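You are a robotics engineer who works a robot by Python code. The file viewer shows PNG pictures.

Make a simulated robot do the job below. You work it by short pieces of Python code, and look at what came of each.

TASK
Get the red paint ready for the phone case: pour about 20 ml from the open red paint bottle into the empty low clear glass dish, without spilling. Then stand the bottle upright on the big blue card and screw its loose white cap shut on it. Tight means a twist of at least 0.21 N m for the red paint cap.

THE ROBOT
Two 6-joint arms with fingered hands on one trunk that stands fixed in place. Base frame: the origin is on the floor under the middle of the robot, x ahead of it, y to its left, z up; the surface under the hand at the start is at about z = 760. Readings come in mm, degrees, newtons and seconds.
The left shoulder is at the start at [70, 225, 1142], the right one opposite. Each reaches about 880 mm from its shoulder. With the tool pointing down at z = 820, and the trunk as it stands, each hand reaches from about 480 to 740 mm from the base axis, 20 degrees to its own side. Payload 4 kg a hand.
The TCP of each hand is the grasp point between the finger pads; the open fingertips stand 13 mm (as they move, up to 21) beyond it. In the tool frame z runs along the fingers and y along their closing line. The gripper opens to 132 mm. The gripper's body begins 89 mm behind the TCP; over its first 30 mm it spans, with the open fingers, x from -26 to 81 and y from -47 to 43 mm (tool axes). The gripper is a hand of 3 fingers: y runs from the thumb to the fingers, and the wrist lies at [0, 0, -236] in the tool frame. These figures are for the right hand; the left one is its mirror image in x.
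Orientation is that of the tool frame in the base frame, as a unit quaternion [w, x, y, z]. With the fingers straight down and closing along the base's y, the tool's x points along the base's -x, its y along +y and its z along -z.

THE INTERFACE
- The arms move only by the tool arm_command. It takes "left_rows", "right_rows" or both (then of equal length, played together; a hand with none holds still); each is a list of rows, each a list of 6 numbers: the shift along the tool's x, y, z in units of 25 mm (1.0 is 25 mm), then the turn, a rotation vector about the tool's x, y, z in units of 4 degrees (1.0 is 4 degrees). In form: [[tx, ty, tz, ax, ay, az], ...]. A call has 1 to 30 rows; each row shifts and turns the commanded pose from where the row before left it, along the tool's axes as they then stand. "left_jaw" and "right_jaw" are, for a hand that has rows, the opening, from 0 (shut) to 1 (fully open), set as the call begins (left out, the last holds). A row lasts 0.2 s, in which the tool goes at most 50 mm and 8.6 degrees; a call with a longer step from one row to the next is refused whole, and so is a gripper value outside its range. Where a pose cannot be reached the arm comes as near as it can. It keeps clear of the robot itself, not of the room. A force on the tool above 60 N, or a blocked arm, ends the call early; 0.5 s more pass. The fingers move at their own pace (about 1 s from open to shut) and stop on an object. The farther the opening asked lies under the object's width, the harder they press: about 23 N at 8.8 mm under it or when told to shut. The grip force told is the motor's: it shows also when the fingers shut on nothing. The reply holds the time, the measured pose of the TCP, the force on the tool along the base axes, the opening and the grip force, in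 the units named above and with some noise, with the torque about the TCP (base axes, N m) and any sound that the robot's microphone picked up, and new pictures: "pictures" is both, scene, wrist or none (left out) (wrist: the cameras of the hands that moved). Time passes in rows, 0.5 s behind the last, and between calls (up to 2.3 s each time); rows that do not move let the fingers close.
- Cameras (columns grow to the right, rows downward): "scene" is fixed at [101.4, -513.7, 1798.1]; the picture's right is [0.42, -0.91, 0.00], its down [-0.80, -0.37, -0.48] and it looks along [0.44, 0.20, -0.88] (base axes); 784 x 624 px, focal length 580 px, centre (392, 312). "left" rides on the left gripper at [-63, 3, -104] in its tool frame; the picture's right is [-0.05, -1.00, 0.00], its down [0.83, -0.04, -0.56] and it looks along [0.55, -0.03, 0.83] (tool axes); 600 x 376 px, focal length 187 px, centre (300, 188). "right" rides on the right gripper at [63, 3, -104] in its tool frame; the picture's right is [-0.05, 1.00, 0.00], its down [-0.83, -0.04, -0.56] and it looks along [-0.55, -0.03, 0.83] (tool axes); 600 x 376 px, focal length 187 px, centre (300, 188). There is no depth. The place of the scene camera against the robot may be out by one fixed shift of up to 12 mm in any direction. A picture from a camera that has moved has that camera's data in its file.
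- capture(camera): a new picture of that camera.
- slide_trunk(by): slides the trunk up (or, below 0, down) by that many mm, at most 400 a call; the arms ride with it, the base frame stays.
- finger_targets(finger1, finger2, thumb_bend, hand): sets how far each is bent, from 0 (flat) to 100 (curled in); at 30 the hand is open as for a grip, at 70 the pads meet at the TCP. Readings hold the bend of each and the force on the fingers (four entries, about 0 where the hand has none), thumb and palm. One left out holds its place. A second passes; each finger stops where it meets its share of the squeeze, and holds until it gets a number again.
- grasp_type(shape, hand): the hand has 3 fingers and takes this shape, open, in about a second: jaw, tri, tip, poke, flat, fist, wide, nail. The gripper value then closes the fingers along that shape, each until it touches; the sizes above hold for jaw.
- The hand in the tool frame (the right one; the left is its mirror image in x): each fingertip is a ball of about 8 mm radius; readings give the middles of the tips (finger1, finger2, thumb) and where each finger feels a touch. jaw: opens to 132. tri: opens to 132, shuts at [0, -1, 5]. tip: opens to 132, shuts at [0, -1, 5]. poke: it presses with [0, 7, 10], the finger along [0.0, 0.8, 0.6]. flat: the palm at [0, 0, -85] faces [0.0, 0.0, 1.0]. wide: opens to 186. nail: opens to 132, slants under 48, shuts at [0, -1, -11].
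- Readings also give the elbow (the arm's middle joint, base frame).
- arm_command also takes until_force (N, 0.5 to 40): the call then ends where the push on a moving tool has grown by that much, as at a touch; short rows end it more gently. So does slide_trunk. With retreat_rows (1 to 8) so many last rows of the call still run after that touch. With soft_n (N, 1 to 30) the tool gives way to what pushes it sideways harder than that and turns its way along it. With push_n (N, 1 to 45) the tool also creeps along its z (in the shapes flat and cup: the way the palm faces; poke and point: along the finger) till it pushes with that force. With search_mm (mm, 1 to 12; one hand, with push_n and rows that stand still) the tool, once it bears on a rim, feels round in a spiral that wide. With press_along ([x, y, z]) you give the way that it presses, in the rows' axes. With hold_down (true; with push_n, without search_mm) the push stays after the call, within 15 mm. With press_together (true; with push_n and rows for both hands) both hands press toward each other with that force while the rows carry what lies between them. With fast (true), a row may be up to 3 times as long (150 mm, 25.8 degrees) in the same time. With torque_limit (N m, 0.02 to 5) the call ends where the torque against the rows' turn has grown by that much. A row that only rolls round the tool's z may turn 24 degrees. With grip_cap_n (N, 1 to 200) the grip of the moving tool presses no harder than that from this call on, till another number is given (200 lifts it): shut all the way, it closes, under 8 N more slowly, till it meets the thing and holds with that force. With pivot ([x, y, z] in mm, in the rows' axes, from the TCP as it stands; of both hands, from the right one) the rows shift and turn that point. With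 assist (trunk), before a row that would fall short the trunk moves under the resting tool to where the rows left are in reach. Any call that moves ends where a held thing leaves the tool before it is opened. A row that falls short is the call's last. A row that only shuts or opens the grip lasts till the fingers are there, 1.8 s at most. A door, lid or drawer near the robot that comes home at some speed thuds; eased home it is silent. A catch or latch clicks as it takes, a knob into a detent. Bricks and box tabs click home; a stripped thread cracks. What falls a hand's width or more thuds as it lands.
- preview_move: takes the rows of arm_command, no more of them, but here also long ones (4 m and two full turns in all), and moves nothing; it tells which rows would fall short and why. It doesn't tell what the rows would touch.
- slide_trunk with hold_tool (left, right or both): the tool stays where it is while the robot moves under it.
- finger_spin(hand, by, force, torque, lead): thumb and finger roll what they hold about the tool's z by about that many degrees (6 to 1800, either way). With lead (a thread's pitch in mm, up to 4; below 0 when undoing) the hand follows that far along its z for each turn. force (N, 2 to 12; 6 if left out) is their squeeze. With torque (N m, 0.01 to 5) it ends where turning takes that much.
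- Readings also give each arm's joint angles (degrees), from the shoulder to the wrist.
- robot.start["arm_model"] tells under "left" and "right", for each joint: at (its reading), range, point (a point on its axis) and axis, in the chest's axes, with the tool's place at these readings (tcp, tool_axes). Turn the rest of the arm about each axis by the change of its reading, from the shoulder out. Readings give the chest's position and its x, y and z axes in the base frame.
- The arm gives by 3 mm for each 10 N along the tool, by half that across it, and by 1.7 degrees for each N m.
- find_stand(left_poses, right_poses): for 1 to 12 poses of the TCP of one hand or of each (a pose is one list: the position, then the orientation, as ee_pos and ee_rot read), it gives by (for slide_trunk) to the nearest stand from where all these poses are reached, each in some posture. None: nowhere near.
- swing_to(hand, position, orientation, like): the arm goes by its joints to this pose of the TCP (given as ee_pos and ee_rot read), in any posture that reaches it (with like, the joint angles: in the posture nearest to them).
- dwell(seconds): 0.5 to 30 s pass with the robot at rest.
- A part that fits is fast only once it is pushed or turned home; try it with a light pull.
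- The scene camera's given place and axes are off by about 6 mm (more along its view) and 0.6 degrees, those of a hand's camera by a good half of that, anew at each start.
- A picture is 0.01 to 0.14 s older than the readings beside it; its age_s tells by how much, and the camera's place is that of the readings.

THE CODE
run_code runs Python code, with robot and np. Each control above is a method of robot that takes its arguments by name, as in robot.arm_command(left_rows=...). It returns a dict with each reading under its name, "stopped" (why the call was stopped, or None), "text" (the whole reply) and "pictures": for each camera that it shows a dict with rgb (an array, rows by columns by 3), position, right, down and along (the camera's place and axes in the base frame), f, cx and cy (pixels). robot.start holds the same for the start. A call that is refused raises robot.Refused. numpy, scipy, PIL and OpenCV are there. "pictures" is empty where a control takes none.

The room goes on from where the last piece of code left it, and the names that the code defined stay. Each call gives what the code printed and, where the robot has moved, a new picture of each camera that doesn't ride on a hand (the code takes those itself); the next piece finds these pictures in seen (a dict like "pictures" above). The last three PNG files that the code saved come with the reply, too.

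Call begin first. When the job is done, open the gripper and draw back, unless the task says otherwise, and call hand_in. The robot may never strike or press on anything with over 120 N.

Request:
begin()

```text
The code runs in /workdir/runs/start0.
time_s: 0.0
left_ee_pos: [660.3, 225.1, 1025.5]
left_ee_rot: [0.0, 0.0, 1.0, 0.0]
left_wrist_force: [0.0, 0.9, 0.5]
left_wrist_torque: [0.0, -0.03, 0.01]
left_opening: 131.9
left_gripper_force: 0.2
left_shape: jaw
left_bend: [30.0, 30.0, 30.0]
left_finger forces: [0.0, 0.0, 0.0, 0.0, 0.0, 0.1]
left_fingertips: [[-12.6, 74.3, 5.3], [11.7, 74.5, 4.6], [0.2, -75.0, 4.5]]
left_joint angles: [133.7, 0.0, 0.0, 61.6, 0.0, -71.1, 90.0]
left_elbow: [325.2, 223.9, 1339.8]
right_ee_pos: [659.3, -225.3, 939.6]
right_ee_rot: [-0.001, 0.001, 1.0, 0.0]
right_wrist_force: [0.5, -0.3, 0.0]
right_wrist_torque: [-0.01, -0.02, -0.02]
right_opening: 131.9
right_gripper_force: 0.2
right_shape: jaw
right_bend: [30.0, 30.0, 30.0]
right_finger forces: [0.0, 0.1, 0.0, 0.0, 0.0, 0.0]
right_fingertips: [[13.1, 74.2, 5.9], [-11.8, 74.1, 5.2], [0.2, -74.7, 3.9]]
right_joint angles: [127.6, 0.0, 0.0, 66.5, 0.0, -60.1, -90.0]
right_elbow: [342.9, -223.6, 1318.0]
trunk travel left (down, up): [-675.0, 165.0]
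chest position: [22.7, -0.8, 1142.2]
chest axes: [[0.9998, 0.0, -0.0192], [0.0, 1.0, 0.0], [0.0192, 0.0, 0.9998]]
at 0 s; pictures: scene
```

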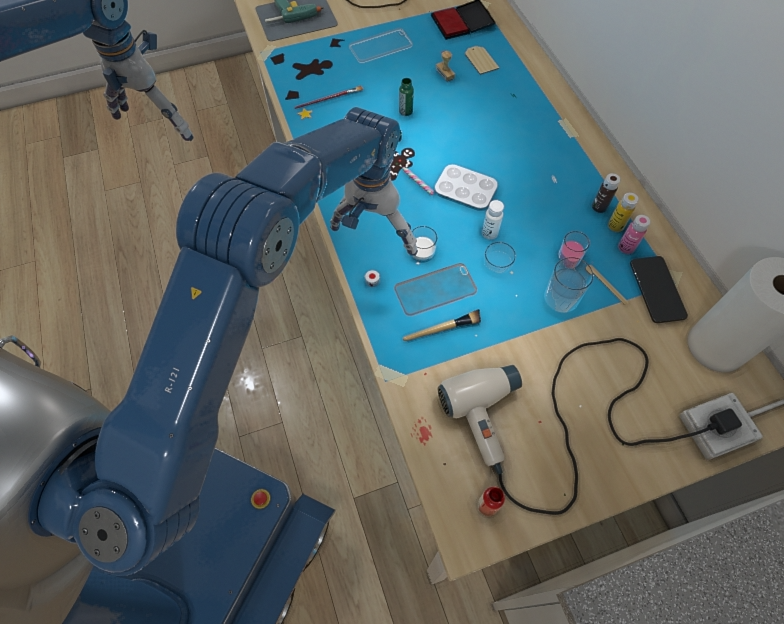

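```python
from PIL import Image
import json
print(robot.start.keys())
print(robot.start['arm_model'])
sc=robot.start['pictures']['scene']
print({k:v for k,v in sc.items() if k!='rgb'})
im=Image.fromarray(sc['rgb'])
im.crop((340,180,680,360)).resize((1360,720),Image.LANCZOS).save('a.png')
im.crop((400,420,560,560)).resize((800,700),Image.LANCZOS).save('b.png')
r=robot.capture(camera='right')
print(r['text'])
p=r['pictures']['right']
print({k:v for k,v in p.items() if k!='rgb'})
Image.fromarray(p['rgb']).resize((1200,752),Image.LANCZOS).save('c.png')
```

```text
dict_keys(['stopped', 'text', 'time_s', 'left_ee_pos', 'left_ee_rot', 'left_wrist_force', 'left_wrist_torque', 'left_opening', 'left_gripper_force', 'left_shape', 'left_bend', 'left_finger forces', 'left_fingertips', 'left_joint angles', 'left_elbow', 'right_ee_pos', 'right_ee_rot', 'right_wrist_force', 'right_wrist_torque', 'right_opening', 'right_gripper_force', 'right_shape', 'right_bend', 'right_finger forces', 'right_fingertips', 'right_joint angles', 'right_elbow', 'trunk travel left (down, up)', 'chest position', 'chest axes', 'pictures', 'arm_model'])
{'left': {'at': [133.72, 0.01, 0.0, 61.58, 0.02, -71.14, 89.97], 'range': [[-66.0, 170.0], [-23.0, 147.0], [0.0, 0.0], [2.0, 144.0], [-164.0, 164.0], [-115.0, 115.0], [-172.0, 172.0]], 'point': [[48.0, 155.0, 1.4], [48.0, 225.0, 1.4], [116.7, 225.0, 69.6], [298.0, 225.0, 207.4], [403.9, 225.0, 206.9], [610.6, 225.0, 144.6], [612.6, 225.0, 89.6]], 'axis': [[0.0, -1.0, 0.0], [-0.7048, 0.0, 0.7094], [0.0, 0.0, 0.0], [-0.0001, 1.0, -0.0001], [-0.9575, -0.0001, 0.2884], [0.0002, -1.0, 0.0003], [-0.0366, 0.0003, 0.9993]], 'slides': [False, False, False, False, False, False, False], 'tcp': [619.2, 225.0, -91.6], 'tool_axes': [[-0.9993, 0.0003, -0.0366], [0.0003, 1.0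, -0.0003], [0.0366, -0.0003, -0.9993]]}, 'right': {'at': [127.62, 0.0, 0.0, 66.5, 0.01, -60.13, -90.0], 'range': [[-66.0, 170.0], [-23.0, 147.0], [0.0, 0.0], [2.0, 144.0], [-164.0, 164.0], [-115.0, 115.0], [-172.0, 172.0]], 'point': [[48.0, -155.0, 1.3], [48.0, -225.0, 1.3], [123.5, -225.0, 61.9], [318.5, -225.0, 179.7], [422.3, -225.0, 158.9], [613.3, -225.0, 58.3], [615.3, -225.0, 3.3]], 'axis': [[0.0, -1.0, 0.0], [0.6255, 0.0, -0.7802], [0.0, 0.0, 0.0], [0.0, 1.0, 0.0], [0.8848, 0.0, -0.466], [0.0, -1.0, -0.0001], [0.0365, 0.0001, -0.9993]], 'slides': [False, False, False, False, False, False, False], 'tcp': [621.9, -225.0, -177.9], 'tool_axes': [[-0.9993, 0.0, -0.0365], [0.0, 1.0, 0.0001], [0.0365, 0.0001, -0.9993]]}}
{'position': array([ 101.4, -513.7, 1798.1]), 'right': array([ 0.4182, -0.9083,  0.    ]), 'down': array([-0.7956, -0.3663, -0.4824]), 'along': array([ 0.4382,  0.2018, -0.8759]), 'f': 580.4, 'cx': 392.0, 'cy': 312.0, 'age_s': 0.068}
taken
{'position': array([ 596.4, -222.2, 1042.1]), 'right': array([5.250e-02, 9.987e-01, 7.000e-04]), 'down': array([ 0.8311, -0.0441,  0.5544]), 'along': array([ 0.5536, -0.0285, -0.8323]), 'f': 187.4, 'cx': 300.0, 'cy': 188.0, 'age_s': 0.032}
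at 0 s; pictures: a.png, b.png, c.png
```

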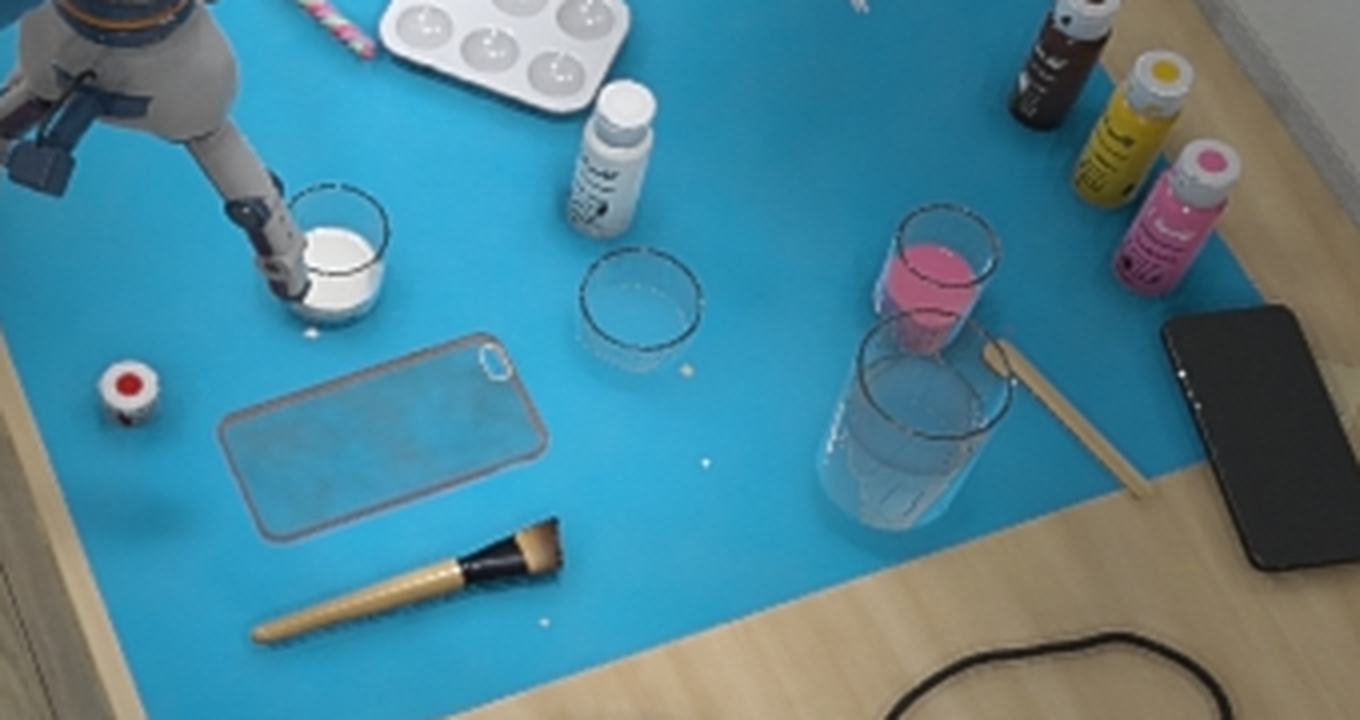

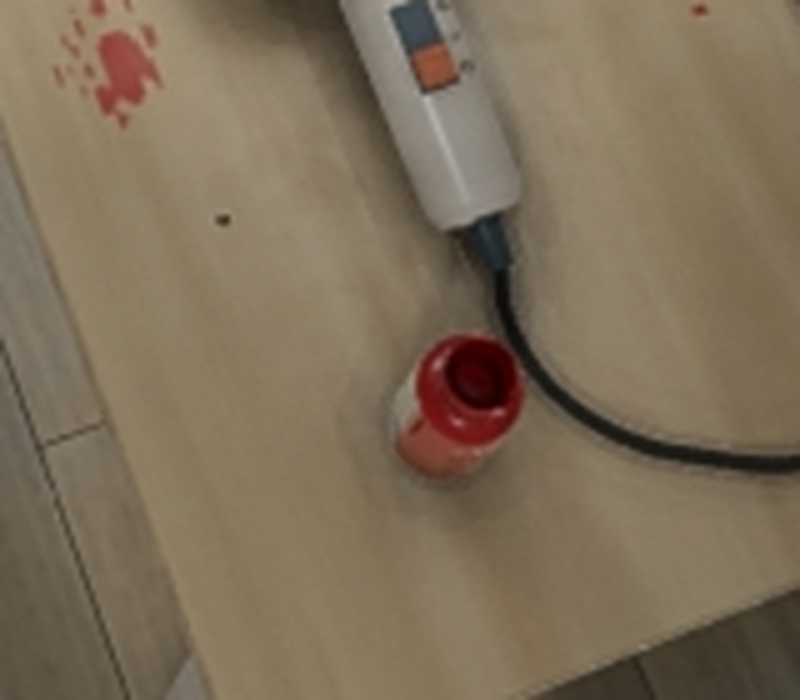

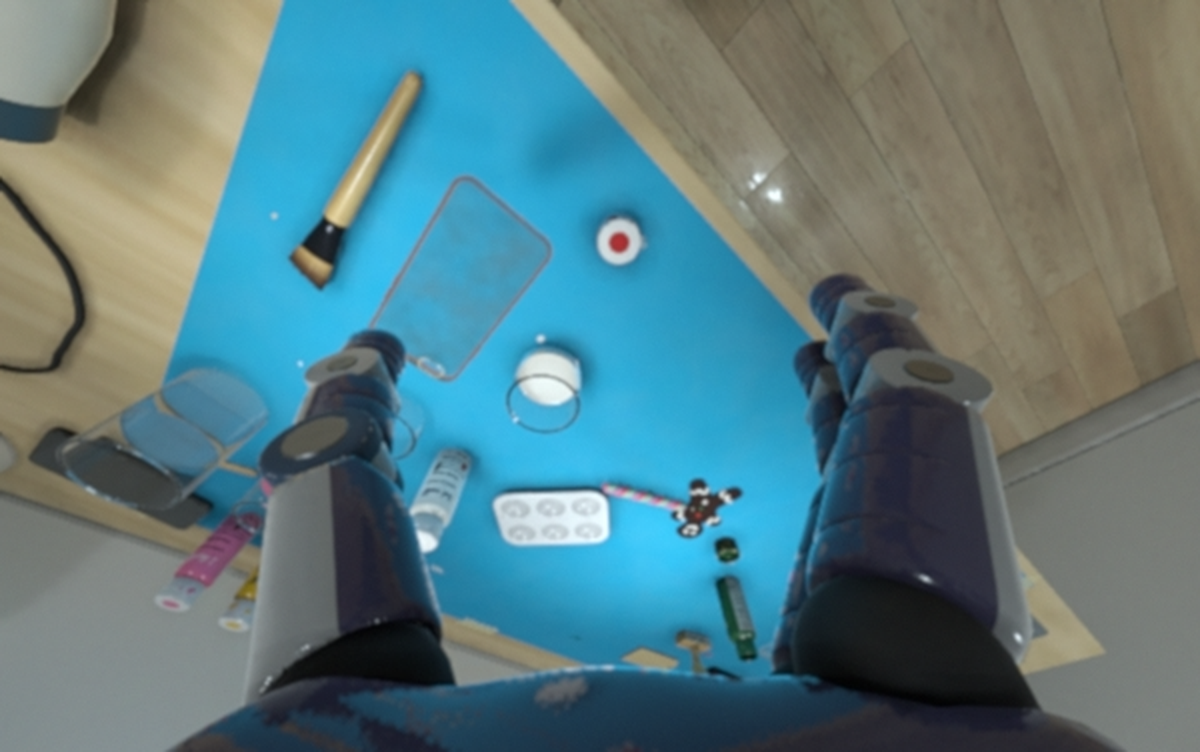

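```python
from scipy.spatial.transform import Rotation as Rot
import cv2
np.set_printoptions(precision=2,suppress=True,linewidth=150)
def ray(p,u,v):
    d=np.array(p['along'])+np.array(p['right'])*(u-p['cx'])/p['f']+np.array(p['down'])*(v-p['cy'])/p['f']
    return np.array(p['position'],float),d/np.linalg.norm(d)
def onz(p,u,v,z=760):
    o,d=ray(p,u,v); return o+d*(z-o[2])/d[2]
def proj(p,X):
    X=np.array(X,float)-p['position']
    z=X@p['along']
    return np.stack([p['cx']+p['f']*(X@p['right'])/z,p['cy']+p['f']*(X@p['down'])/z],-1)
def tri(*rs):
    A=np.zeros((3,3));b=np.zeros(3)
    for o,d in rs:
        M=np.eye(3)-np.outer(d,d);A+=M;b+=M@o
    X=np.linalg.solve(A,b)
    return X,[float(np.linalg.norm(np.cross(X-o,d))) for o,d in rs]
p0=p
for n,(u,v,z) in dict(bottlebase=(488,507,760),bottletop=(494,495,850),cap=(372,276,780),dishrim=(500,255,790),dishbase=(498,261,760),whiteglass=(423,249,760),whitebottle=(490,233,760),tall=(563,297,760),pink=(570,258,760),dryer=(480,390,790),dryerend=(495,460,775),
   corner=(449,580,760),edge2=(262,50,760),card1=(388,378,760),card2=(680,280,760),card3=(268,50,760),card4=(490,0,760),phone=(436,289,760),brush1=(404,339,760),brush2=(480,316,760),green=(406,111,760),palette=(466,186,760),roll=(720,340,760)).items():
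    print(n,onz(sc,u,v,z))
print(tri(ray(sc,372.2,276),ray(p0,309.6,121)))
print(tri(ray(sc,403.5,338.5),ray(p0,207,37)))
print(tri(ray(sc,417.8,263.2),ray(p0,270.5,169.3)))
print(tri(ray(sc,476,335.7),ray(p0,137.3,108)))
r=robot.capture(camera='left')
pl=r['pictures']['left']
Image.fromarray(pl['rgb']).resize((1200,752),Image.LANCZOS).save('c.png')
```

```text
bottlebase [ 341.5  -585.21  760.  ]
bottletop [ 341.97 -581.32  850.  ]
cap [ 670.8  -205.83  780.  ]
dishrim [ 824.33 -430.04  790.  ]
dishbase [ 829.35 -428.88  760.  ]
whiteglass [ 790.78 -270.36  760.  ]
whitebottle [ 892.05 -387.76  760.  ]
tall [ 801.1  -581.44  760.  ]
pink [ 901.48 -567.02  760.  ]
dryer [ 524.35 -497.78  790.  ]
dryerend [ 418.44 -567.77  775.  ]
corner [ 207.13 -567.13  760.  ]
edge2 [1211.32  386.32  760.  ]
card1 [ 486.02 -328.1   760.  ]
card2 [ 944.27 -793.25  760.  ]
card3 [1218.14  371.51  760.  ]
card4 [1678.12 -100.63  760.  ]
phone [ 708.95 -335.04  760.  ]
brush1 [ 575.  -321.9  760. ]
brush2 [ 687.17 -441.02  760.  ]
green [1161.43  -64.47  760.  ]
palette [ 995.55 -290.9   760.  ]
roll [ 835.84 -893.74  760.  ]
(array([ 656.08, -213.74,  806.02]), [0.4609873873008571, 0.46098738730090183])
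(array([ 567.27, -323.54,  777.53]), [0.39451864263277264, 0.39451864263279385])
(array([ 739.36, -277.85,  774.51]), [3.243848423411996, 3.243848423411877])
(array([ 637.19, -449.42,  766.09]), [1.3906457888558494, 1.390645788856001])
at 0 s; pictures: c.png
```

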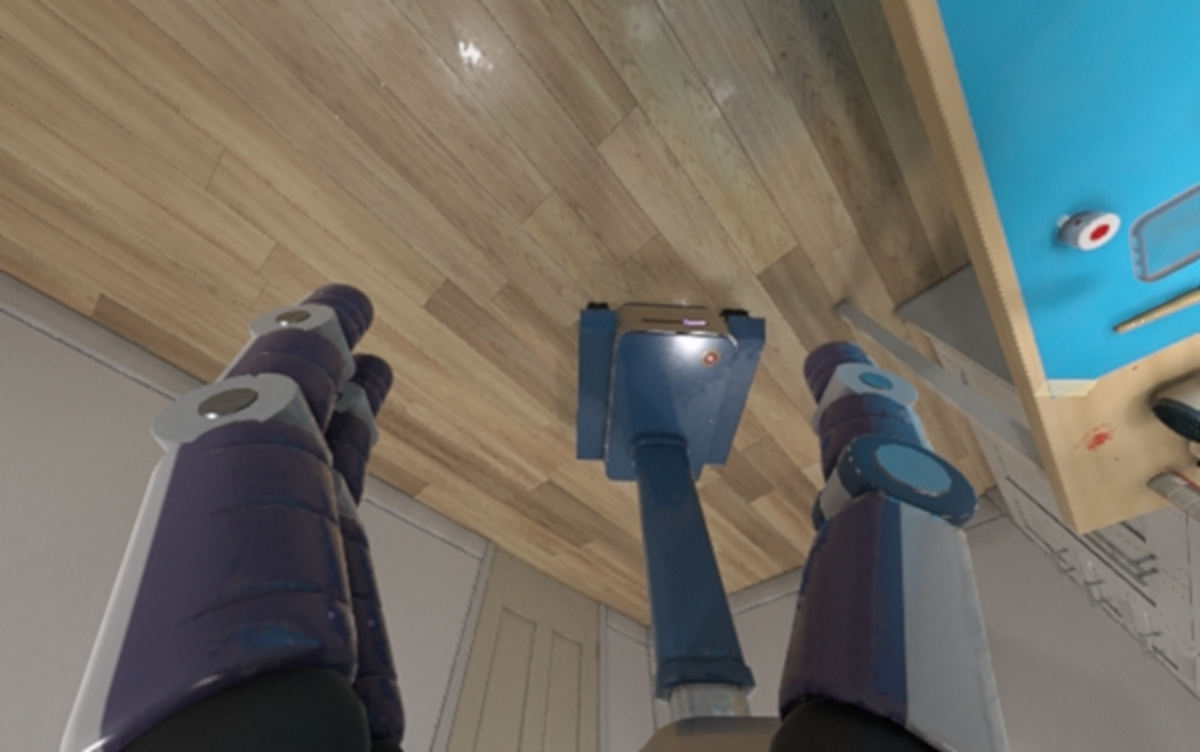

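```python
from scipy.optimize import least_squares
AM=robot.start['arm_model']
S=dict(robot.start)
def q2R(q): return Rot.from_quat([q[1],q[2],q[3],q[0]]).as_matrix()
def R2q(R):
    q=Rot.from_matrix(R).as_quat(); return [float(q[3]),float(q[0]),float(q[1]),float(q[2])]
def upd(r):
    for k,v in r.items():
        if k!='pictures': S[k]=v
    return r
def pose(h): return np.array(S[h+'_ee_pos'],float),q2R(S[h+'_ee_rot'])
def chest(): return np.array(S['chest position'],float),np.array(S['chest axes'],float).T
def fk(h,q,cp=None,full=False):
    m=AM[h]; R=np.eye(3); t=np.zeros(3); pts=[]
    for i in range(7):
        P=np.array(m['point'][i]); pts.append(R@P+t)
        a=np.array(m['axis'][i],float)
        if np.linalg.norm(a)<.5: continue
        Ri=Rot.from_rotvec(a/np.linalg.norm(a)*np.radians(q[i]-m['at'][i])).as_matrix()
        t=R@(P-Ri@P)+t; R=R@Ri
    c,C=chest()
    if cp is not None: c=np.array(cp,float)
    X=C@(R@np.array(m['tcp'])+t)+c; RR=C@R@np.array(m['tool_axes']).T
    if full: return X,RR,[C@x+c for x in pts]
    return X,RR
IDX=[0,1,3,4,5,6]
def ik(h,X,R,q0,cp=None):
    rg=np.array(AM[h]['range'])[IDX]
    def f(v):
        q=np.zeros(7);q[IDX]=v
        x,r=fk(h,q,cp)
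        return np.r_[x-X,Rot.from_matrix(r@R.T).as_rotvec()*300]
    v0=np.clip(np.array(q0,float)[IDX],rg[:,0]+.01,rg[:,1]-.01)
    s=least_squares(f,v0,bounds=(rg[:,0],rg[:,1]),max_nfev=60)
    q=np.zeros(7);q[IDX]=s.x
    return q,float(np.linalg.norm(s.fun))
def ikall(h,X,R,cp=None,n=14):
    rg=np.array(AM[h]['range']);out=[]
    rs=np.random.RandomState(0)
    for i in range(n):
        q,e=ik(h,X,R,rs.uniform(rg[:,0],rg[:,1]),cp)
        if e<1.5 and not any(np.abs(q-o).max()<3 for o in out): out.append(q)
    return out
for h in('left','right'):
    print(fk(h,S[h+'_joint angles']),pose(h))
def Rtool(head,pitch,roll=0,h='right'):
    # tool z along heading, pitched down by pitch; roll 0: camera on top
    a=np.radians(head);b=np.radians(pitch)
    z=np.array([np.cos(a)*np.cos(b),np.sin(a)*np.cos(b),-np.sin(b)])
    up=np.array([np.cos(a)*np.sin(b),np.sin(a)*np.sin(b),np.cos(b)])
    x=up if h=='right' else -up
    R=np.stack([x,np.cross(z,x),z],1)
    return R@Rot.from_euler('z',roll,degrees=True).as_matrix()
for head in(-30,-45,-60,-75):
  for pit in (10,25,40):
    print(head,pit,ikall('right',np.array([342,-585,815.]),Rtool(head,pit),n=8))
```

```text
(array([ 640.04,  224.22, 1038.42]), array([[-1.  ,  0.  ,  0.02],
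       [ 0.  ,  1.  ,  0.  ],
       [-0.02,  0.  , -1.  ]])) (array([ 660.3,  225.1, 1025.5]), array([[-1.,  0.,  0.],
       [ 0.,  1.,  0.],
       [ 0.,  0., -1.]]))
(array([ 641.12, -225.84,  952.2 ]), array([[-1.  , -0.  ,  0.02],
       [-0.  ,  1.  , -0.  ],
       [-0.02, -0.  , -1.  ]])) (array([ 659.3, -225.3,  939.6]), array([[-1.,  0., -0.],
       [ 0.,  1.,  0.],
       [ 0., -0., -1.]]))
-30 10 []
-30 25 []
-30 40 []
-45 10 []
-45 25 []
-45 40 []
-60 10 [array([103.35,  61.79,   0.  , 122.2 ,   0.97, 105.78,  78.5 ]), array([ 133.44,  118.22,    0.  ,  122.2 ,  142.13,  -86.97, -153.94])]
-60 25 []
-60 40 []
-75 10 [array([101.94,  42.39,   0.  , 118.16,  34.61, 100.41,  94.13]), array([ 150.66,  137.42,    0.  ,  118.2 ,  136.92,  -92.38, -172.  ]), array([ 101.93,   42.39,    0.  ,  118.16, -145.38, -100.41,  -85.86])]
-75 25 [array([121.74,  67.28,   0.  , 125.01,  21.1 ,  93.6 ,  68.17]), array([ 121.73,   67.27,    0.  ,  125.01, -158.9 ,  -93.59, -111.81])]
-75 40 []
at 0 s; pictures: none, as the robot has not moved
```

```python
r=upd(robot.dwell(seconds=2))
print(r['text'])
for h in('left','right'):
    print(fk(h,S[h+'_joint angles'])[0],pose(h)[0])
r=upd(robot.arm_command(right_rows=[[0.5,0,-1,0,0,0]]*4+[[0]*6]*2))
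print(r['text'])
for h in('left','right'):
    print(fk(h,S[h+'_joint angles']),pose(h))
```

```text
time_s: 2.0
left_ee_pos: [660.5, 224.7, 1025.6]
left_ee_rot: [-0.001, 0.0, 1.0, 0.0]
left_wrist_force: [-0.5, -0.1, 0.4]
left_mean force: [0.21, 0.16, 0.0]
left_wrist_torque: [0.0, 0.03, 0.0]
left_opening: 131.9
left_gripper_force: 0.1
left_shape: jaw
left_bend: [30.0, 30.0, 30.0]
left_finger forces: [0.0, 0.0, 0.1, 0.1, 0.0, 0.0]
left_fingertips: [[-12.6, 74.3, 5.3], [11.7, 74.5, 4.6], [0.2, -75.0, 4.5]]
left_joint angles: [133.5, 0.0, 0.0, 61.1, 0.0, -71.5, 90.0]
left_elbow: [325.1, 228.0, 1340.4]
right_ee_pos: [659.3, -225.4, 939.7]
right_ee_rot: [-0.001, 0.001, 1.0, 0.0]
right_wrist_force: [0.8, -0.8, 0.3]
right_mean force: [0.06, -0.1, 0.08]
right_wrist_torque: [0.0, 0.02, 0.0]
right_opening: 131.9
right_gripper_force: 0.2
right_shape: jaw
right_bend: [30.0, 30.0, 30.0]
right_finger forces: [0.1, 0.0, 0.0, 0.1, 0.1, 0.1]
right_fingertips: [[13.1, 74.2, 5.9], [-11.8, 74.1, 5.2], [0.2, -74.7, 3.9]]
right_joint angles: [127.5, 0.0, 0.0, 66.1, 0.0, -60.4, -90.0]
right_elbow: [340.8, -225.6, 1313.6]
trunk travel left (down, up): [-675.0, 165.0]
chest position: [22.7, 0.1, 1142.0]
chest axes: [[0.9998, 0.0, -0.0192], [0.0, 1.0, 0.0], [0.0192, 0.0, 0.9998]]
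[ 640.68  225.12 1038.96] [ 660.5  224.7 1025.6]
[ 642.08 -224.94  953.05] [ 659.3 -225.4  939.7]
time_s: 4.2
left_ee_pos: [660.2, 224.8, 1025.8]
left_ee_rot: [-0.001, 0.0, 1.0, 0.0]
left_wrist_force: [-0.5, 0.7, 0.0]
left_mean force: [0.19, 0.03, -0.14]
left_wrist_torque: [0.02, 0.04, 0.0]
left_opening: 131.9
left_gripper_force: 0.0
left_shape: jaw
left_bend: [30.0, 30.0, 30.0]
left_finger forces: [0.1, 0.0, 0.0, 0.0, 0.1, 0.1]
left_fingertips: [[-12.6, 74.3, 5.3], [11.7, 74.5, 4.6], [0.2, -75.0, 4.5]]
left_joint angles: [133.5, 0.0, 0.0, 61.1, 0.0, -71.5, 90.0]
left_elbow: [325.1, 228.0, 1340.4]
right_ee_pos: [609.0, -223.7, 1037.8]
right_ee_rot: [0.0, 0.001, 1.0, 0.0]
right_wrist_force: [-0.5, -0.1, -0.3]
right_mean force: [-0.26, -0.14, 0.09]
right_wrist_torque: [-0.01, -0.02, -0.03]
right_opening: 131.9
right_gripper_force: 0.1
right_shape: jaw
right_bend: [30.0, 30.0, 30.0]
right_finger forces: [0.0, 0.0, 0.0, 0.0, 0.0, 0.0]
right_fingertips: [[13.1, 74.2, 5.9], [-11.8, 74.1, 5.2], [0.2, -74.7, 3.9]]
right_joint angles: [144.6, -0.1, 0.0, 78.6, 0.1, -64.9, -90.0]
right_elbow: [282.7, -226.0, 1384.0]
right joints allow a turn about the tool's z of: [260.0, -80.0]
trunk travel left (down, up): [-675.0, 165.0]
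chest position: [22.4, 0.2, 1142.0]
chest axes: [[0.9998, 0.0, -0.019], [0.0, 1.0, -0.0001], [0.019, 0.0001, 0.9998]]
(array([ 640.4 ,  225.21, 1039.06]), array([[-1.  ,  0.  ,  0.02],
       [ 0.  ,  1.  ,  0.  ],
       [-0.02,  0.  , -1.  ]])) (array([ 660.2,  224.8, 1025.8]), array([[-1.,  0., -0.],
       [ 0.,  1.,  0.],
       [ 0.,  0., -1.]]))
(array([ 588.46, -224.08, 1050.11]), array([[-1.  , -0.  ,  0.02],
       [-0.  ,  1.  ,  0.  ],
       [-0.02,  0.  , -1.  ]])) (array([ 609. , -223.7, 1037.8]), array([[-1.,  0.,  0.],
       [ 0.,  1.,  0.],
       [ 0.,  0., -1.]]))
at 4 s; pictures: scene
```

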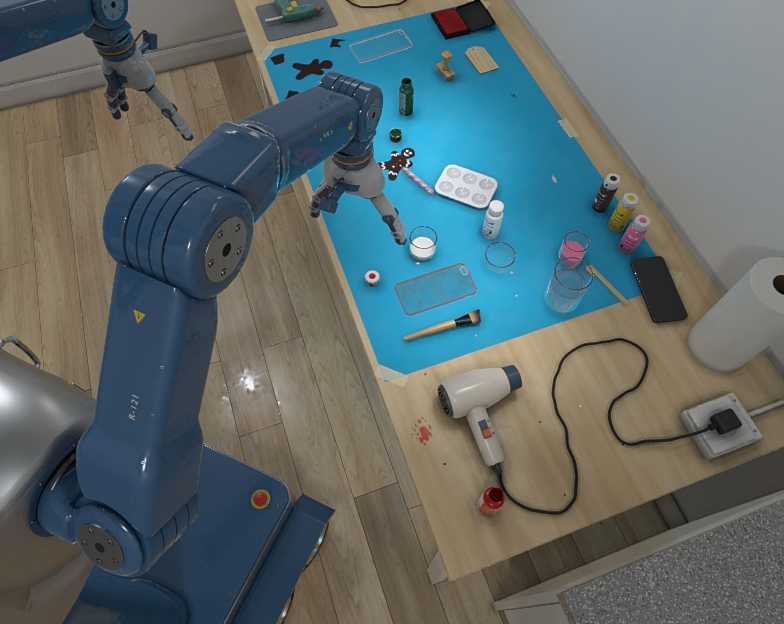

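```python
RX=Rot.from_rotvec([0,0.0175,0]).as_matrix()
_fk=fk
def fk(h,q,cp=None,full=False):
    o=_fk(h,q,cp,full)
    if full: return RX@o[0],RX@o[1],[RX@x for x in o[2]]
    return RX@o[0],RX@o[1]
for h in('left','right'):
    print(fk(h,S[h+'_joint angles'])[0],pose(h)[0])
def cpz(dz): return np.array([22.7*(1142+dz)/1142,0,1142+dz])
for dz in(-150,0,150):
 for head in(-55,-65,-75,-85):
  for pit in (5,15):
    R=Rtool(head,pit)
    o=[]
    for back in(0,70):
        X=np.array([342,-585,815.])-R[:,2]*back
        q,e=ik('right',X,R,[103,60,0,122,0,100,80],cpz(dz))
        o+=[q.round(0),round(e)]
    print(dz,head,pit,*o,fk('right',q,cpz(dz),True)[2][3].round())
print(onz(sc,560,592,900),onz(sc,784,505,900))
```

```text
[ 658.49  225.21 1027.7 ] [ 660.2  224.8 1025.8]
[ 606.75 -224.08 1039.65] [ 609.  -223.7 1037.8]
-150 -55 5 [130.  90.   0. 136. -24. 115.  36.] 72 [125. 104.   0. 144. -44. 115.  24.] 61 [  37. -538.  923.]
-150 -55 15 [139.  90.   0. 140. -11. 113.  31.] 90 [134.  99.   0. 144. -25. 115.  24.] 93 [  68. -543.  934.]
-150 -65 5 [140.  98.   0. 135. -22. 115.  26.] 49 [139. 114.   0. 144. -41. 115.  10.] 37 [  19. -519.  872.]
-150 -65 15 [146.  91.   0. 137.  -2. 115.  30.] 65 [137.  56.   0. 144.  32. 115.  68.] 68 [ 230. -494. 1100.]
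-150 -75 5 [133.  61.   0. 131.  26. 115.  64.] 44 [127.  36.   0. 144.  52. 115.  94.] 22 [ 314. -414. 1121.]
-150 -75 15 [146.  76.   0. 134.  20. 115.  47.] 44 [142.  55.   0. 144.  41. 115.  70.] 33 [ 224. -489. 1117.]
-150 -85 5 [133.  54.   0. 129.  41. 115.  73.] 22 [130.  33.   0. 139.  61. 110.  93.] 0 [ 315. -401. 1137.]
-150 -85 15 [146.  69.   0. 132.  35. 115.  56.] 23 [145.  49.   0. 143.  54. 111.  76.] 0 [ 233. -469. 1145.]
0 -55 5 [ 98.  65.   0. 121. -10. 112.  79.] 0 [101.  81.   0. 133. -28. 115.  63.] 24 [ 146. -544. 1120.]
0 -55 15 [115.  90.   0. 125. -24.  96.  52.] 14 [109.  90.   0. 137. -28. 108.  51.] 9 [ 100. -548. 1113.]
0 -65 5 [ 97.  51.   0. 120.  16. 112.  92.] 0 [ 91.  31.   0. 127.  39. 115. 113.] 8 [ 367. -391. 1109.]
0 -65 15 [113.  74.   0. 126.  -2. 103.  67.] 0 [105.  55.   0. 137.  15. 115.  88.] 0 [ 278. -489. 1156.]
0 -75 5 [ 98.  41.   0. 117.  36. 106.  99.] 0 [ 94.  23.   0. 124.  55. 105. 114.] 0 [ 389. -350. 1128.]
0 -75 15 [109.  54.   0. 124.  25. 101.  86.] 0 [106.  35.   0. 133.  43. 103. 104.] 0 [ 354. -410. 1180.]
0 -85 5 [ 99.  34.   0. 113.  52.  99. 100.] 0 [ 98.  16.   0. 119.  69.  95. 110.] 0 [ 401. -317. 1147.]
0 -85 15 [108.  43.   0. 119.  45.  95.  93.] 0 [108.  25.   0. 127.  61.  91. 105.] 0 [ 380. -359. 1199.]
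150 -55 5 [ 62.  28.   0.  89.  28. 101. 113.] 0 [ 60.  21.   0.  97.  37. 109. 120.] 0 [ 340. -339. 1110.]
150 -55 15 [ 71.  34.   0.  98.  18.  95. 109.] 0 [ 69.  28.   0. 109.  25. 105. 116.] 0 [ 349. -378. 1157.]
150 -65 5 [ 65.  24.   0.  89.  41.  95. 112.] 0 [ 64.  15.   0.  96.  51. 100. 119.] 0 [ 361. -310. 1124.]
150 -65 15 [ 73.  30.   0.  98.  32.  90. 110.] 0 [ 73.  21.   0. 108.  41.  97. 118.] 0 [ 374. -342. 1171.]
150 -75 5 [ 68.  21.   0.  86.  54.  89. 109.] 0 [ 68.  11.   0.  93.  63.  93. 115.] 0 [ 376. -288. 1140.]
150 -75 15 [ 75.  26.   0.  95.  45.  83. 109.] 0 [ 77.  16.   0. 105.  55.  88. 116.] 0 [ 390. -314. 1187.]
150 -85 5 [ 69.  18.   0.  82.  66.  84. 104.] 0 [ 71.   9.   0.  88.  75.  86. 108.] 0 [ 385. -274. 1153.]
150 -85 15 [ 77.  23.   0.  91.  59.  77. 105.] 0 [ 80.  13.   0. 100.  68.  80. 111.] 0 [ 400. -296. 1202.]
[ 243.52 -706.36  900.  ] [ 496.66 -976.02  900.  ]
at 4 s; pictures: none, as the robot has not moved
```

```python
from scipy.spatial.transform import Slerp
def rows_from(X0,R0,poses):
    rows=[]
    for X,R in poses:
        t=R0.T@(X-X0)/25; a=np.degrees(Rot.from_matrix(R0.T@R).as_rotvec())/4
        rows.append([float(v) for v in np.r_[t,a]]); X0,R0=X,R
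    return rows
def line(X0,R0,X,R,v=20,w=5,ease=True):
    X=np.array(X,float)
    ang=np.degrees(np.linalg.norm(Rot.from_matrix(R0.T@R).as_rotvec()))
    n=max(np.linalg.norm(X-X0)/v,ang/w)
    if ease and n>1.5:
        n=int(np.ceil(n))+2
        st=np.ones(n); st[0]=st[-1]=.33; st[1]=st[-2]=.67
    else:
        n=max(1,int(np.ceil(n))); st=np.ones(n)
    s=np.cumsum(st)/st.sum(); s[-1]=1
    sl=Slerp([0,1],Rot.from_matrix([R0,R]))
    return [(X0+(X-X0)*u,sl(min(u,1)).as_matrix()) for u in s]
def brief(h):
    return f"t={S['time_s']} {h} pos={S[h+'_ee_pos']} F={S[h+'_wrist_force']} T={S[h+'_wrist_torque']} open={S[h+'_opening']} grip={S[h+'_gripper_force']} q={S[h+'_joint angles']} stop={S['stopped']}"
def extra(r):
    ls=[l for l in r['text'].split('\n') if not any(l.startswith(k) for k in('left_','right_','time_s','chest','trunk travel'))]
    if ls: print('  >',' | '.join(ls))
def play(h,poses,tail=1,quiet=False,**kw):
    X0,R0=pose(h)
    rows=rows_from(X0,R0,poses)+[[0.]*6]*tail
    for i in range(0,len(rows),30):
        r=upd(robot.arm_command(**{h+'_rows':rows[i:i+30]},**kw))
        if r['stopped']: break
    if not quiet or r['stopped']: print(brief(h)); extra(r)
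    return r
def go(h,X,R=None,v=20,w=5,**kw):
    X0,R0=pose(h)
    if R is None:R=R0
    return play(h,line(X0,R0,X,R,v,w),**kw)
def chk(h,poses,cp=None,show=True):
    q=S[h+'_joint angles'];worst=0
    for X,R in poses:
        q,e=ik(h,X,R,q,cp); worst=max(worst,e)
        if show: print(np.round(X),q.round(),round(e,1))
    return worst
PICS={}
def shot(cam,name=None,scale=2,crop=None,fn=None):
    p=robot.capture(camera=cam)['pictures'][cam]
    if name: PICS[name]=p
    show(p,fn or cam+'.png',scale,crop)
    return p
def show(p,fn,scale=2,crop=None):
    im=Image.fromarray(p['rgb'])
    if crop: im=im.crop(crop)
    im.resize((int(im.width*scale),int(im.height*scale)),Image.BICUBIC).save(fn)
X=np.array([690,-360,960.]);R=Rtool(-25,30)
print(ikall('right',X,R,n=8))
```

```text
[array([136.69,  11.28,   0.  , 108.74,  30.92,  38.77,  66.43]), array([ 136.68,   11.28,    0.  ,  108.74, -149.09,  -38.76, -113.55])]
at 4 s; pictures: none, as the robot has not moved
```

```python
X=np.array([670,-360,1020.]);R=Rtool(-25,35)
q,e=ik('right',X,R,[136,11,0,108,30,38,66]);print(q,e)
r=upd(robot.swing_to(hand='right',position=X.tolist(),orientation=R2q(R),like=q.tolist()))
print(brief('right'));extra(r)
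print(fk('right',S['right_joint angles'])[0])
shot('right','look1')
```

```text
[149.15  13.32   0.   111.95  46.85  29.47  47.88] 2.573099939667149e-13
t=7.1 right pos=[670.7, -358.9, 1019.6] F=[-0.6, 0.3, 0.2] T=[0.02, 0.0, 0.01] open=132.0 grip=0.1 q=[149.6, 13.5, 0.0, 112.4, 46.3, 29.6, 48.6] stop=None
[ 669.03 -359.8  1021.82]
at 7 s; pictures: scene, right.png
```

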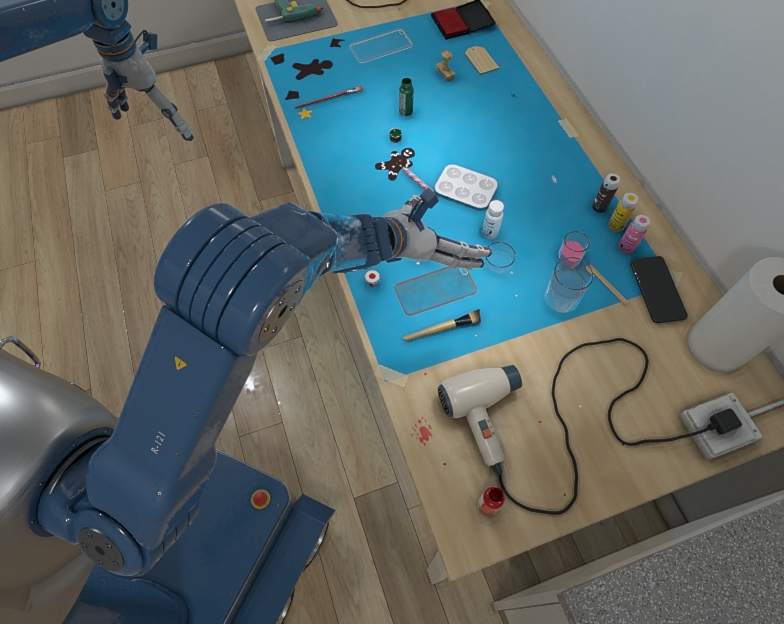

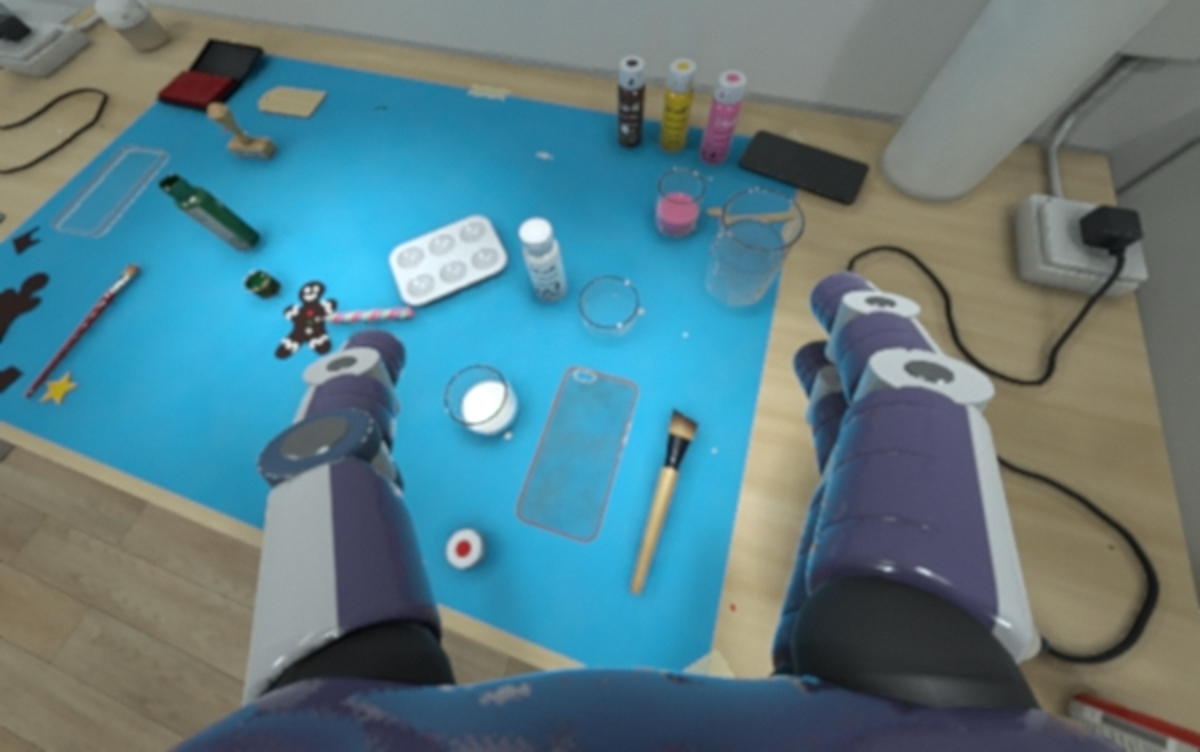

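```python
go('right',[760,-400,890],Rtool(-25,22))
shot('right','look2',fn='a.png')
go('right',[790,-440,885],Rtool(-15,42))
shot('right','look3',fn='b.png')
go('right',[715,-390,850],Rtool(-25,12))
shot('right','look4',fn='c.png')
```

```text
t=10.3 right pos=[759.6, -400.5, 891.4] F=[0.0, 0.5, 0.1] T=[0.0, 0.01, 0.02] open=132.0 grip=0.1 q=[116.6, 13.2, 0.0, 87.9, 20.8, 43.5, 73.7] stop=None
  > right joints allow a turn about the tool's z of: [100.0, -240.0]
t=12.8 right pos=[787.2, -440.3, 883.0] F=[-0.5, 0.5, -0.7] T=[-0.03, 0.01, -0.01] open=132.0 grip=0.0 q=[116.5, 20.9, 0.0, 68.5, 62.1, 4.3, 19.0] stop=None
  > right joints allow a turn about the tool's z of: [180.0, -200.0]
t=13.8 right pos=[787.2, -439.4, 883.7] F=[0.1, -0.7, 0.1] T=[-0.02, -0.02, -0.01] open=132.0 grip=0.0 q=[116.8, 20.8, 0.0, 69.1, 57.9, 5.1, 23.6] stop=None
  > right hand out of reach, approached as far as the arm can: row 1 (row 1: the arm can't take that pose from this posture; short by 3.0 mm and 1.0 degrees) | right joints allow a turn about the tool's z of: [160.0, -210.0]
at 14 s; pictures: scene, a.png, b.png, c.png
```

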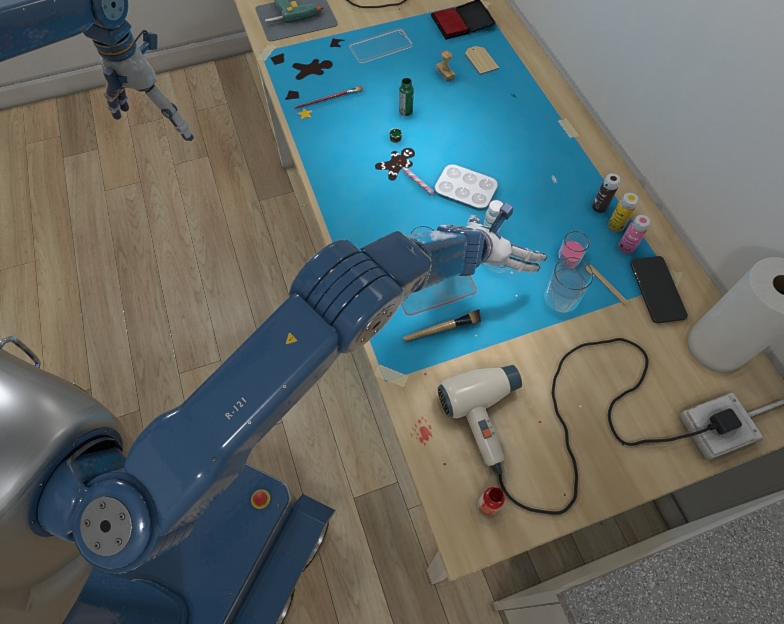

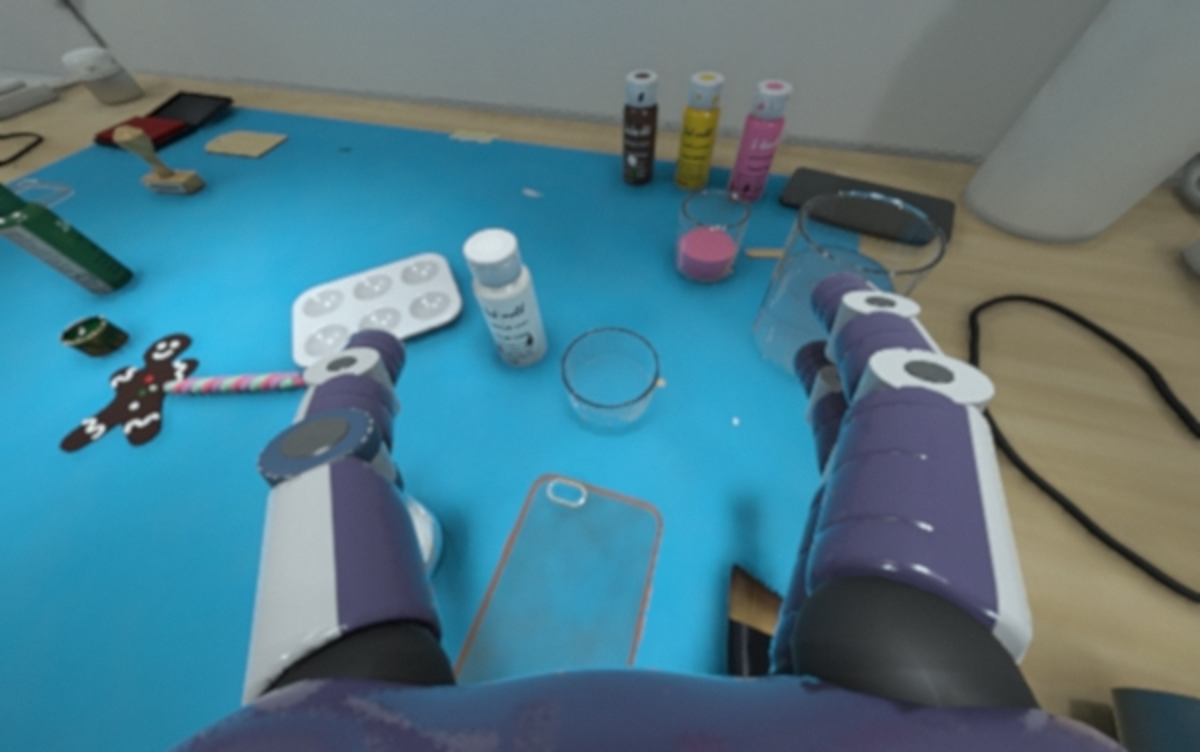

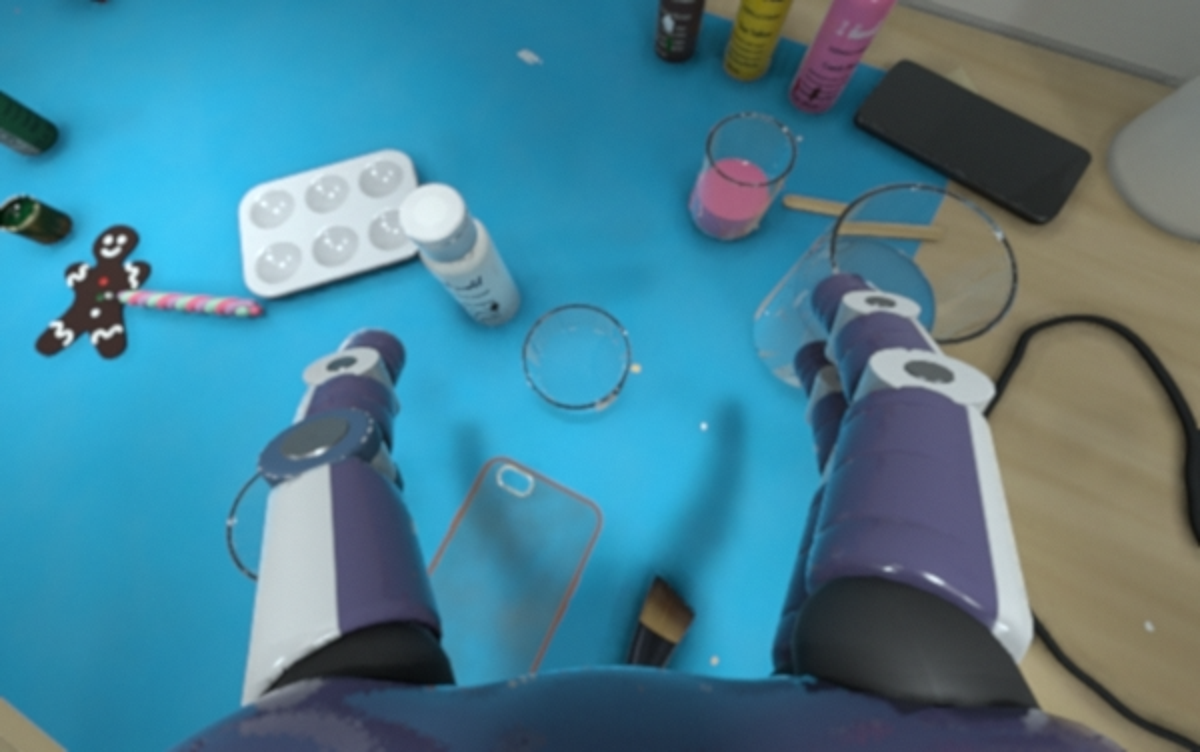

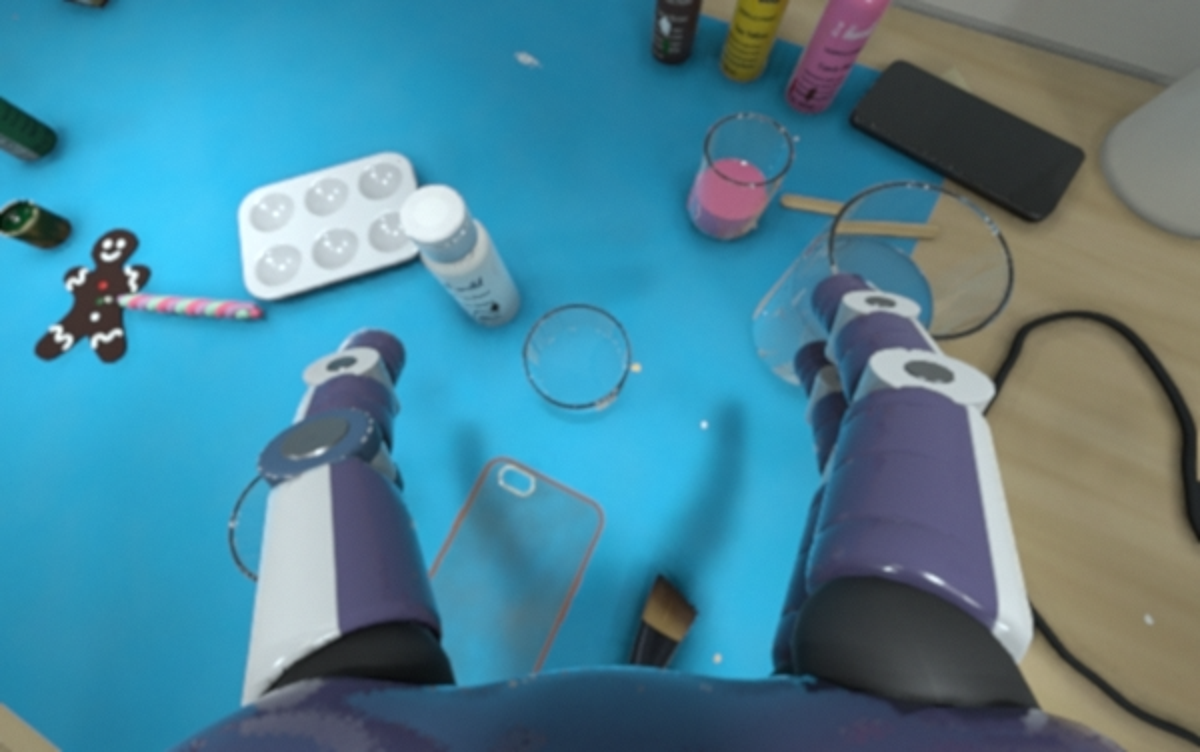

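```python
X0,R0=pose('right')
ps=line(X0,R0,[760,-400,891],Rtool(-25,22),v=10,w=1.5)
chk('right',ps)
print(robot.preview_move(right_rows=rows_from(X0,R0,ps))['text'])
```

```text
[ 787. -439.  884.] [116.  21.   0.  69.  52.   5.  30.] 0.0
[ 785. -437.  884.] [117.  20.   0.  71.  41.   7.  41.] 0.0
[ 784. -434.  885.] [117.  20.   0.  72.  33.  10.  50.] 0.0
[ 782. -432.  885.] [117.  20.   0.  74.  28.  13.  56.] 0.0
[ 780. -429.  886.] [118.  19.   0.  76.  25.  15.  59.] 0.0
[ 778. -426.  886.] [118.  19.   0.  77.  23.  18.  62.] 0.0
[ 776. -424.  887.] [118.  19.   0.  79.  22.  21.  64.] 0.0
[ 775. -421.  887.] [118.  18.   0.  80.  21.  23.  66.] 0.0
[ 773. -418.  888.] [118.  18.   0.  81.  20.  26.  67.] 0.0
[ 771. -416.  888.] [118.  17.   0.  82.  20.  29.  68.] 0.0
[ 769. -413.  889.] [118.  16.   0.  83.  20.  31.  70.] 0.0
[ 767. -411.  889.] [117.  16.   0.  84.  20.  34.  71.] 0.0
[ 765. -408.  890.] [117.  15.   0.  85.  20.  36.  72.] 0.0
[ 764. -405.  890.] [117.  14.   0.  86.  20.  39.  73.] 0.0
[ 762. -403.  891.] [116.  14.   0.  87.  21.  41.  73.] 0.0
[ 761. -401.  891.] [116.  13.   0.  87.  21.  43.  74.] 0.0
[ 760. -400.  891.] [116.  13.   0.  87.  21.  43.  74.] 0.0
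every row is in reach
right fingertips at the last pose, as now bent (base frame): [[736.0, -471.0, 899.0], [729.0, -468.0, 877.0], [794.0, -334.0, 890.0]]
at 14 s; pictures: scene
```

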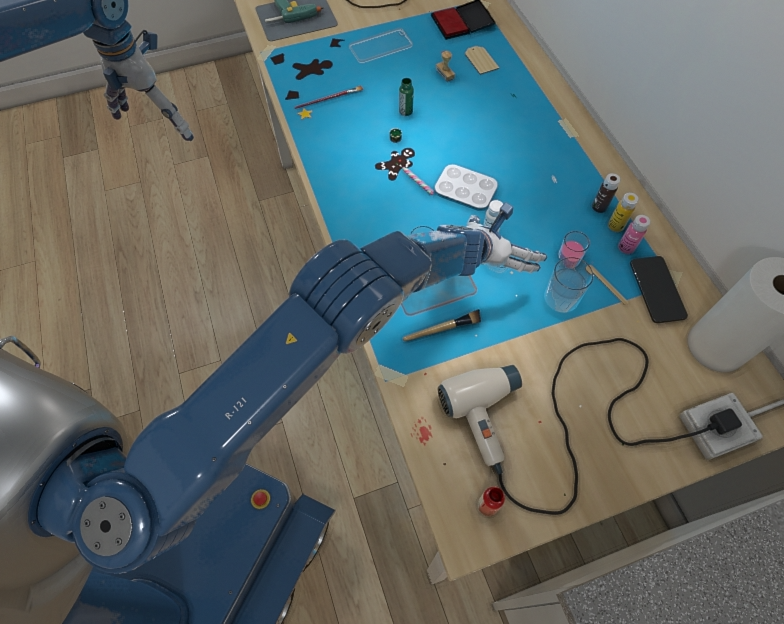

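```python
play('right',ps)
go('right',[720,-400,850],Rtool(-22,14))
shot('right','look4',fn='a.png')
go('right',[730,-340,900],Rtool(-45,22))
shot('right','look5',fn='b.png')
```

```text
t=18.1 right pos=[758.9, -400.5, 890.5] F=[-0.6, -0.5, 0.6] T=[0.05, 0.03, 0.01] open=132.0 grip=0.1 q=[115.8, 13.3, 0.0, 88.2, 18.7, 46.0, 76.2] stop=None
  > right joints allow a turn about the tool's z of: [90.0, -240.0]
t=19.6 right pos=[720.6, -399.3, 850.3] F=[-0.5, -0.3, -0.1] T=[0.03, 0.01, -0.02] open=132.0 grip=0.2 q=[108.9, 15.2, 0.0, 92.9, 9.7, 62.3, 82.8] stop=None
  > right joints allow a turn about the tool's z of: [90.0, -250.0]
t=21.4 right pos=[730.5, -340.2, 899.0] F=[-0.4, 1.1, 0.7] T=[-0.01, 0.01, -0.04] open=132.0 grip=0.1 q=[116.4, -6.2, 0.0, 86.6, 64.8, 50.5, 63.7] stop=None
  > right joints allow a turn about the tool's z of: [110.0, -230.0]
at 21 s; pictures: scene, a.png, b.png
```

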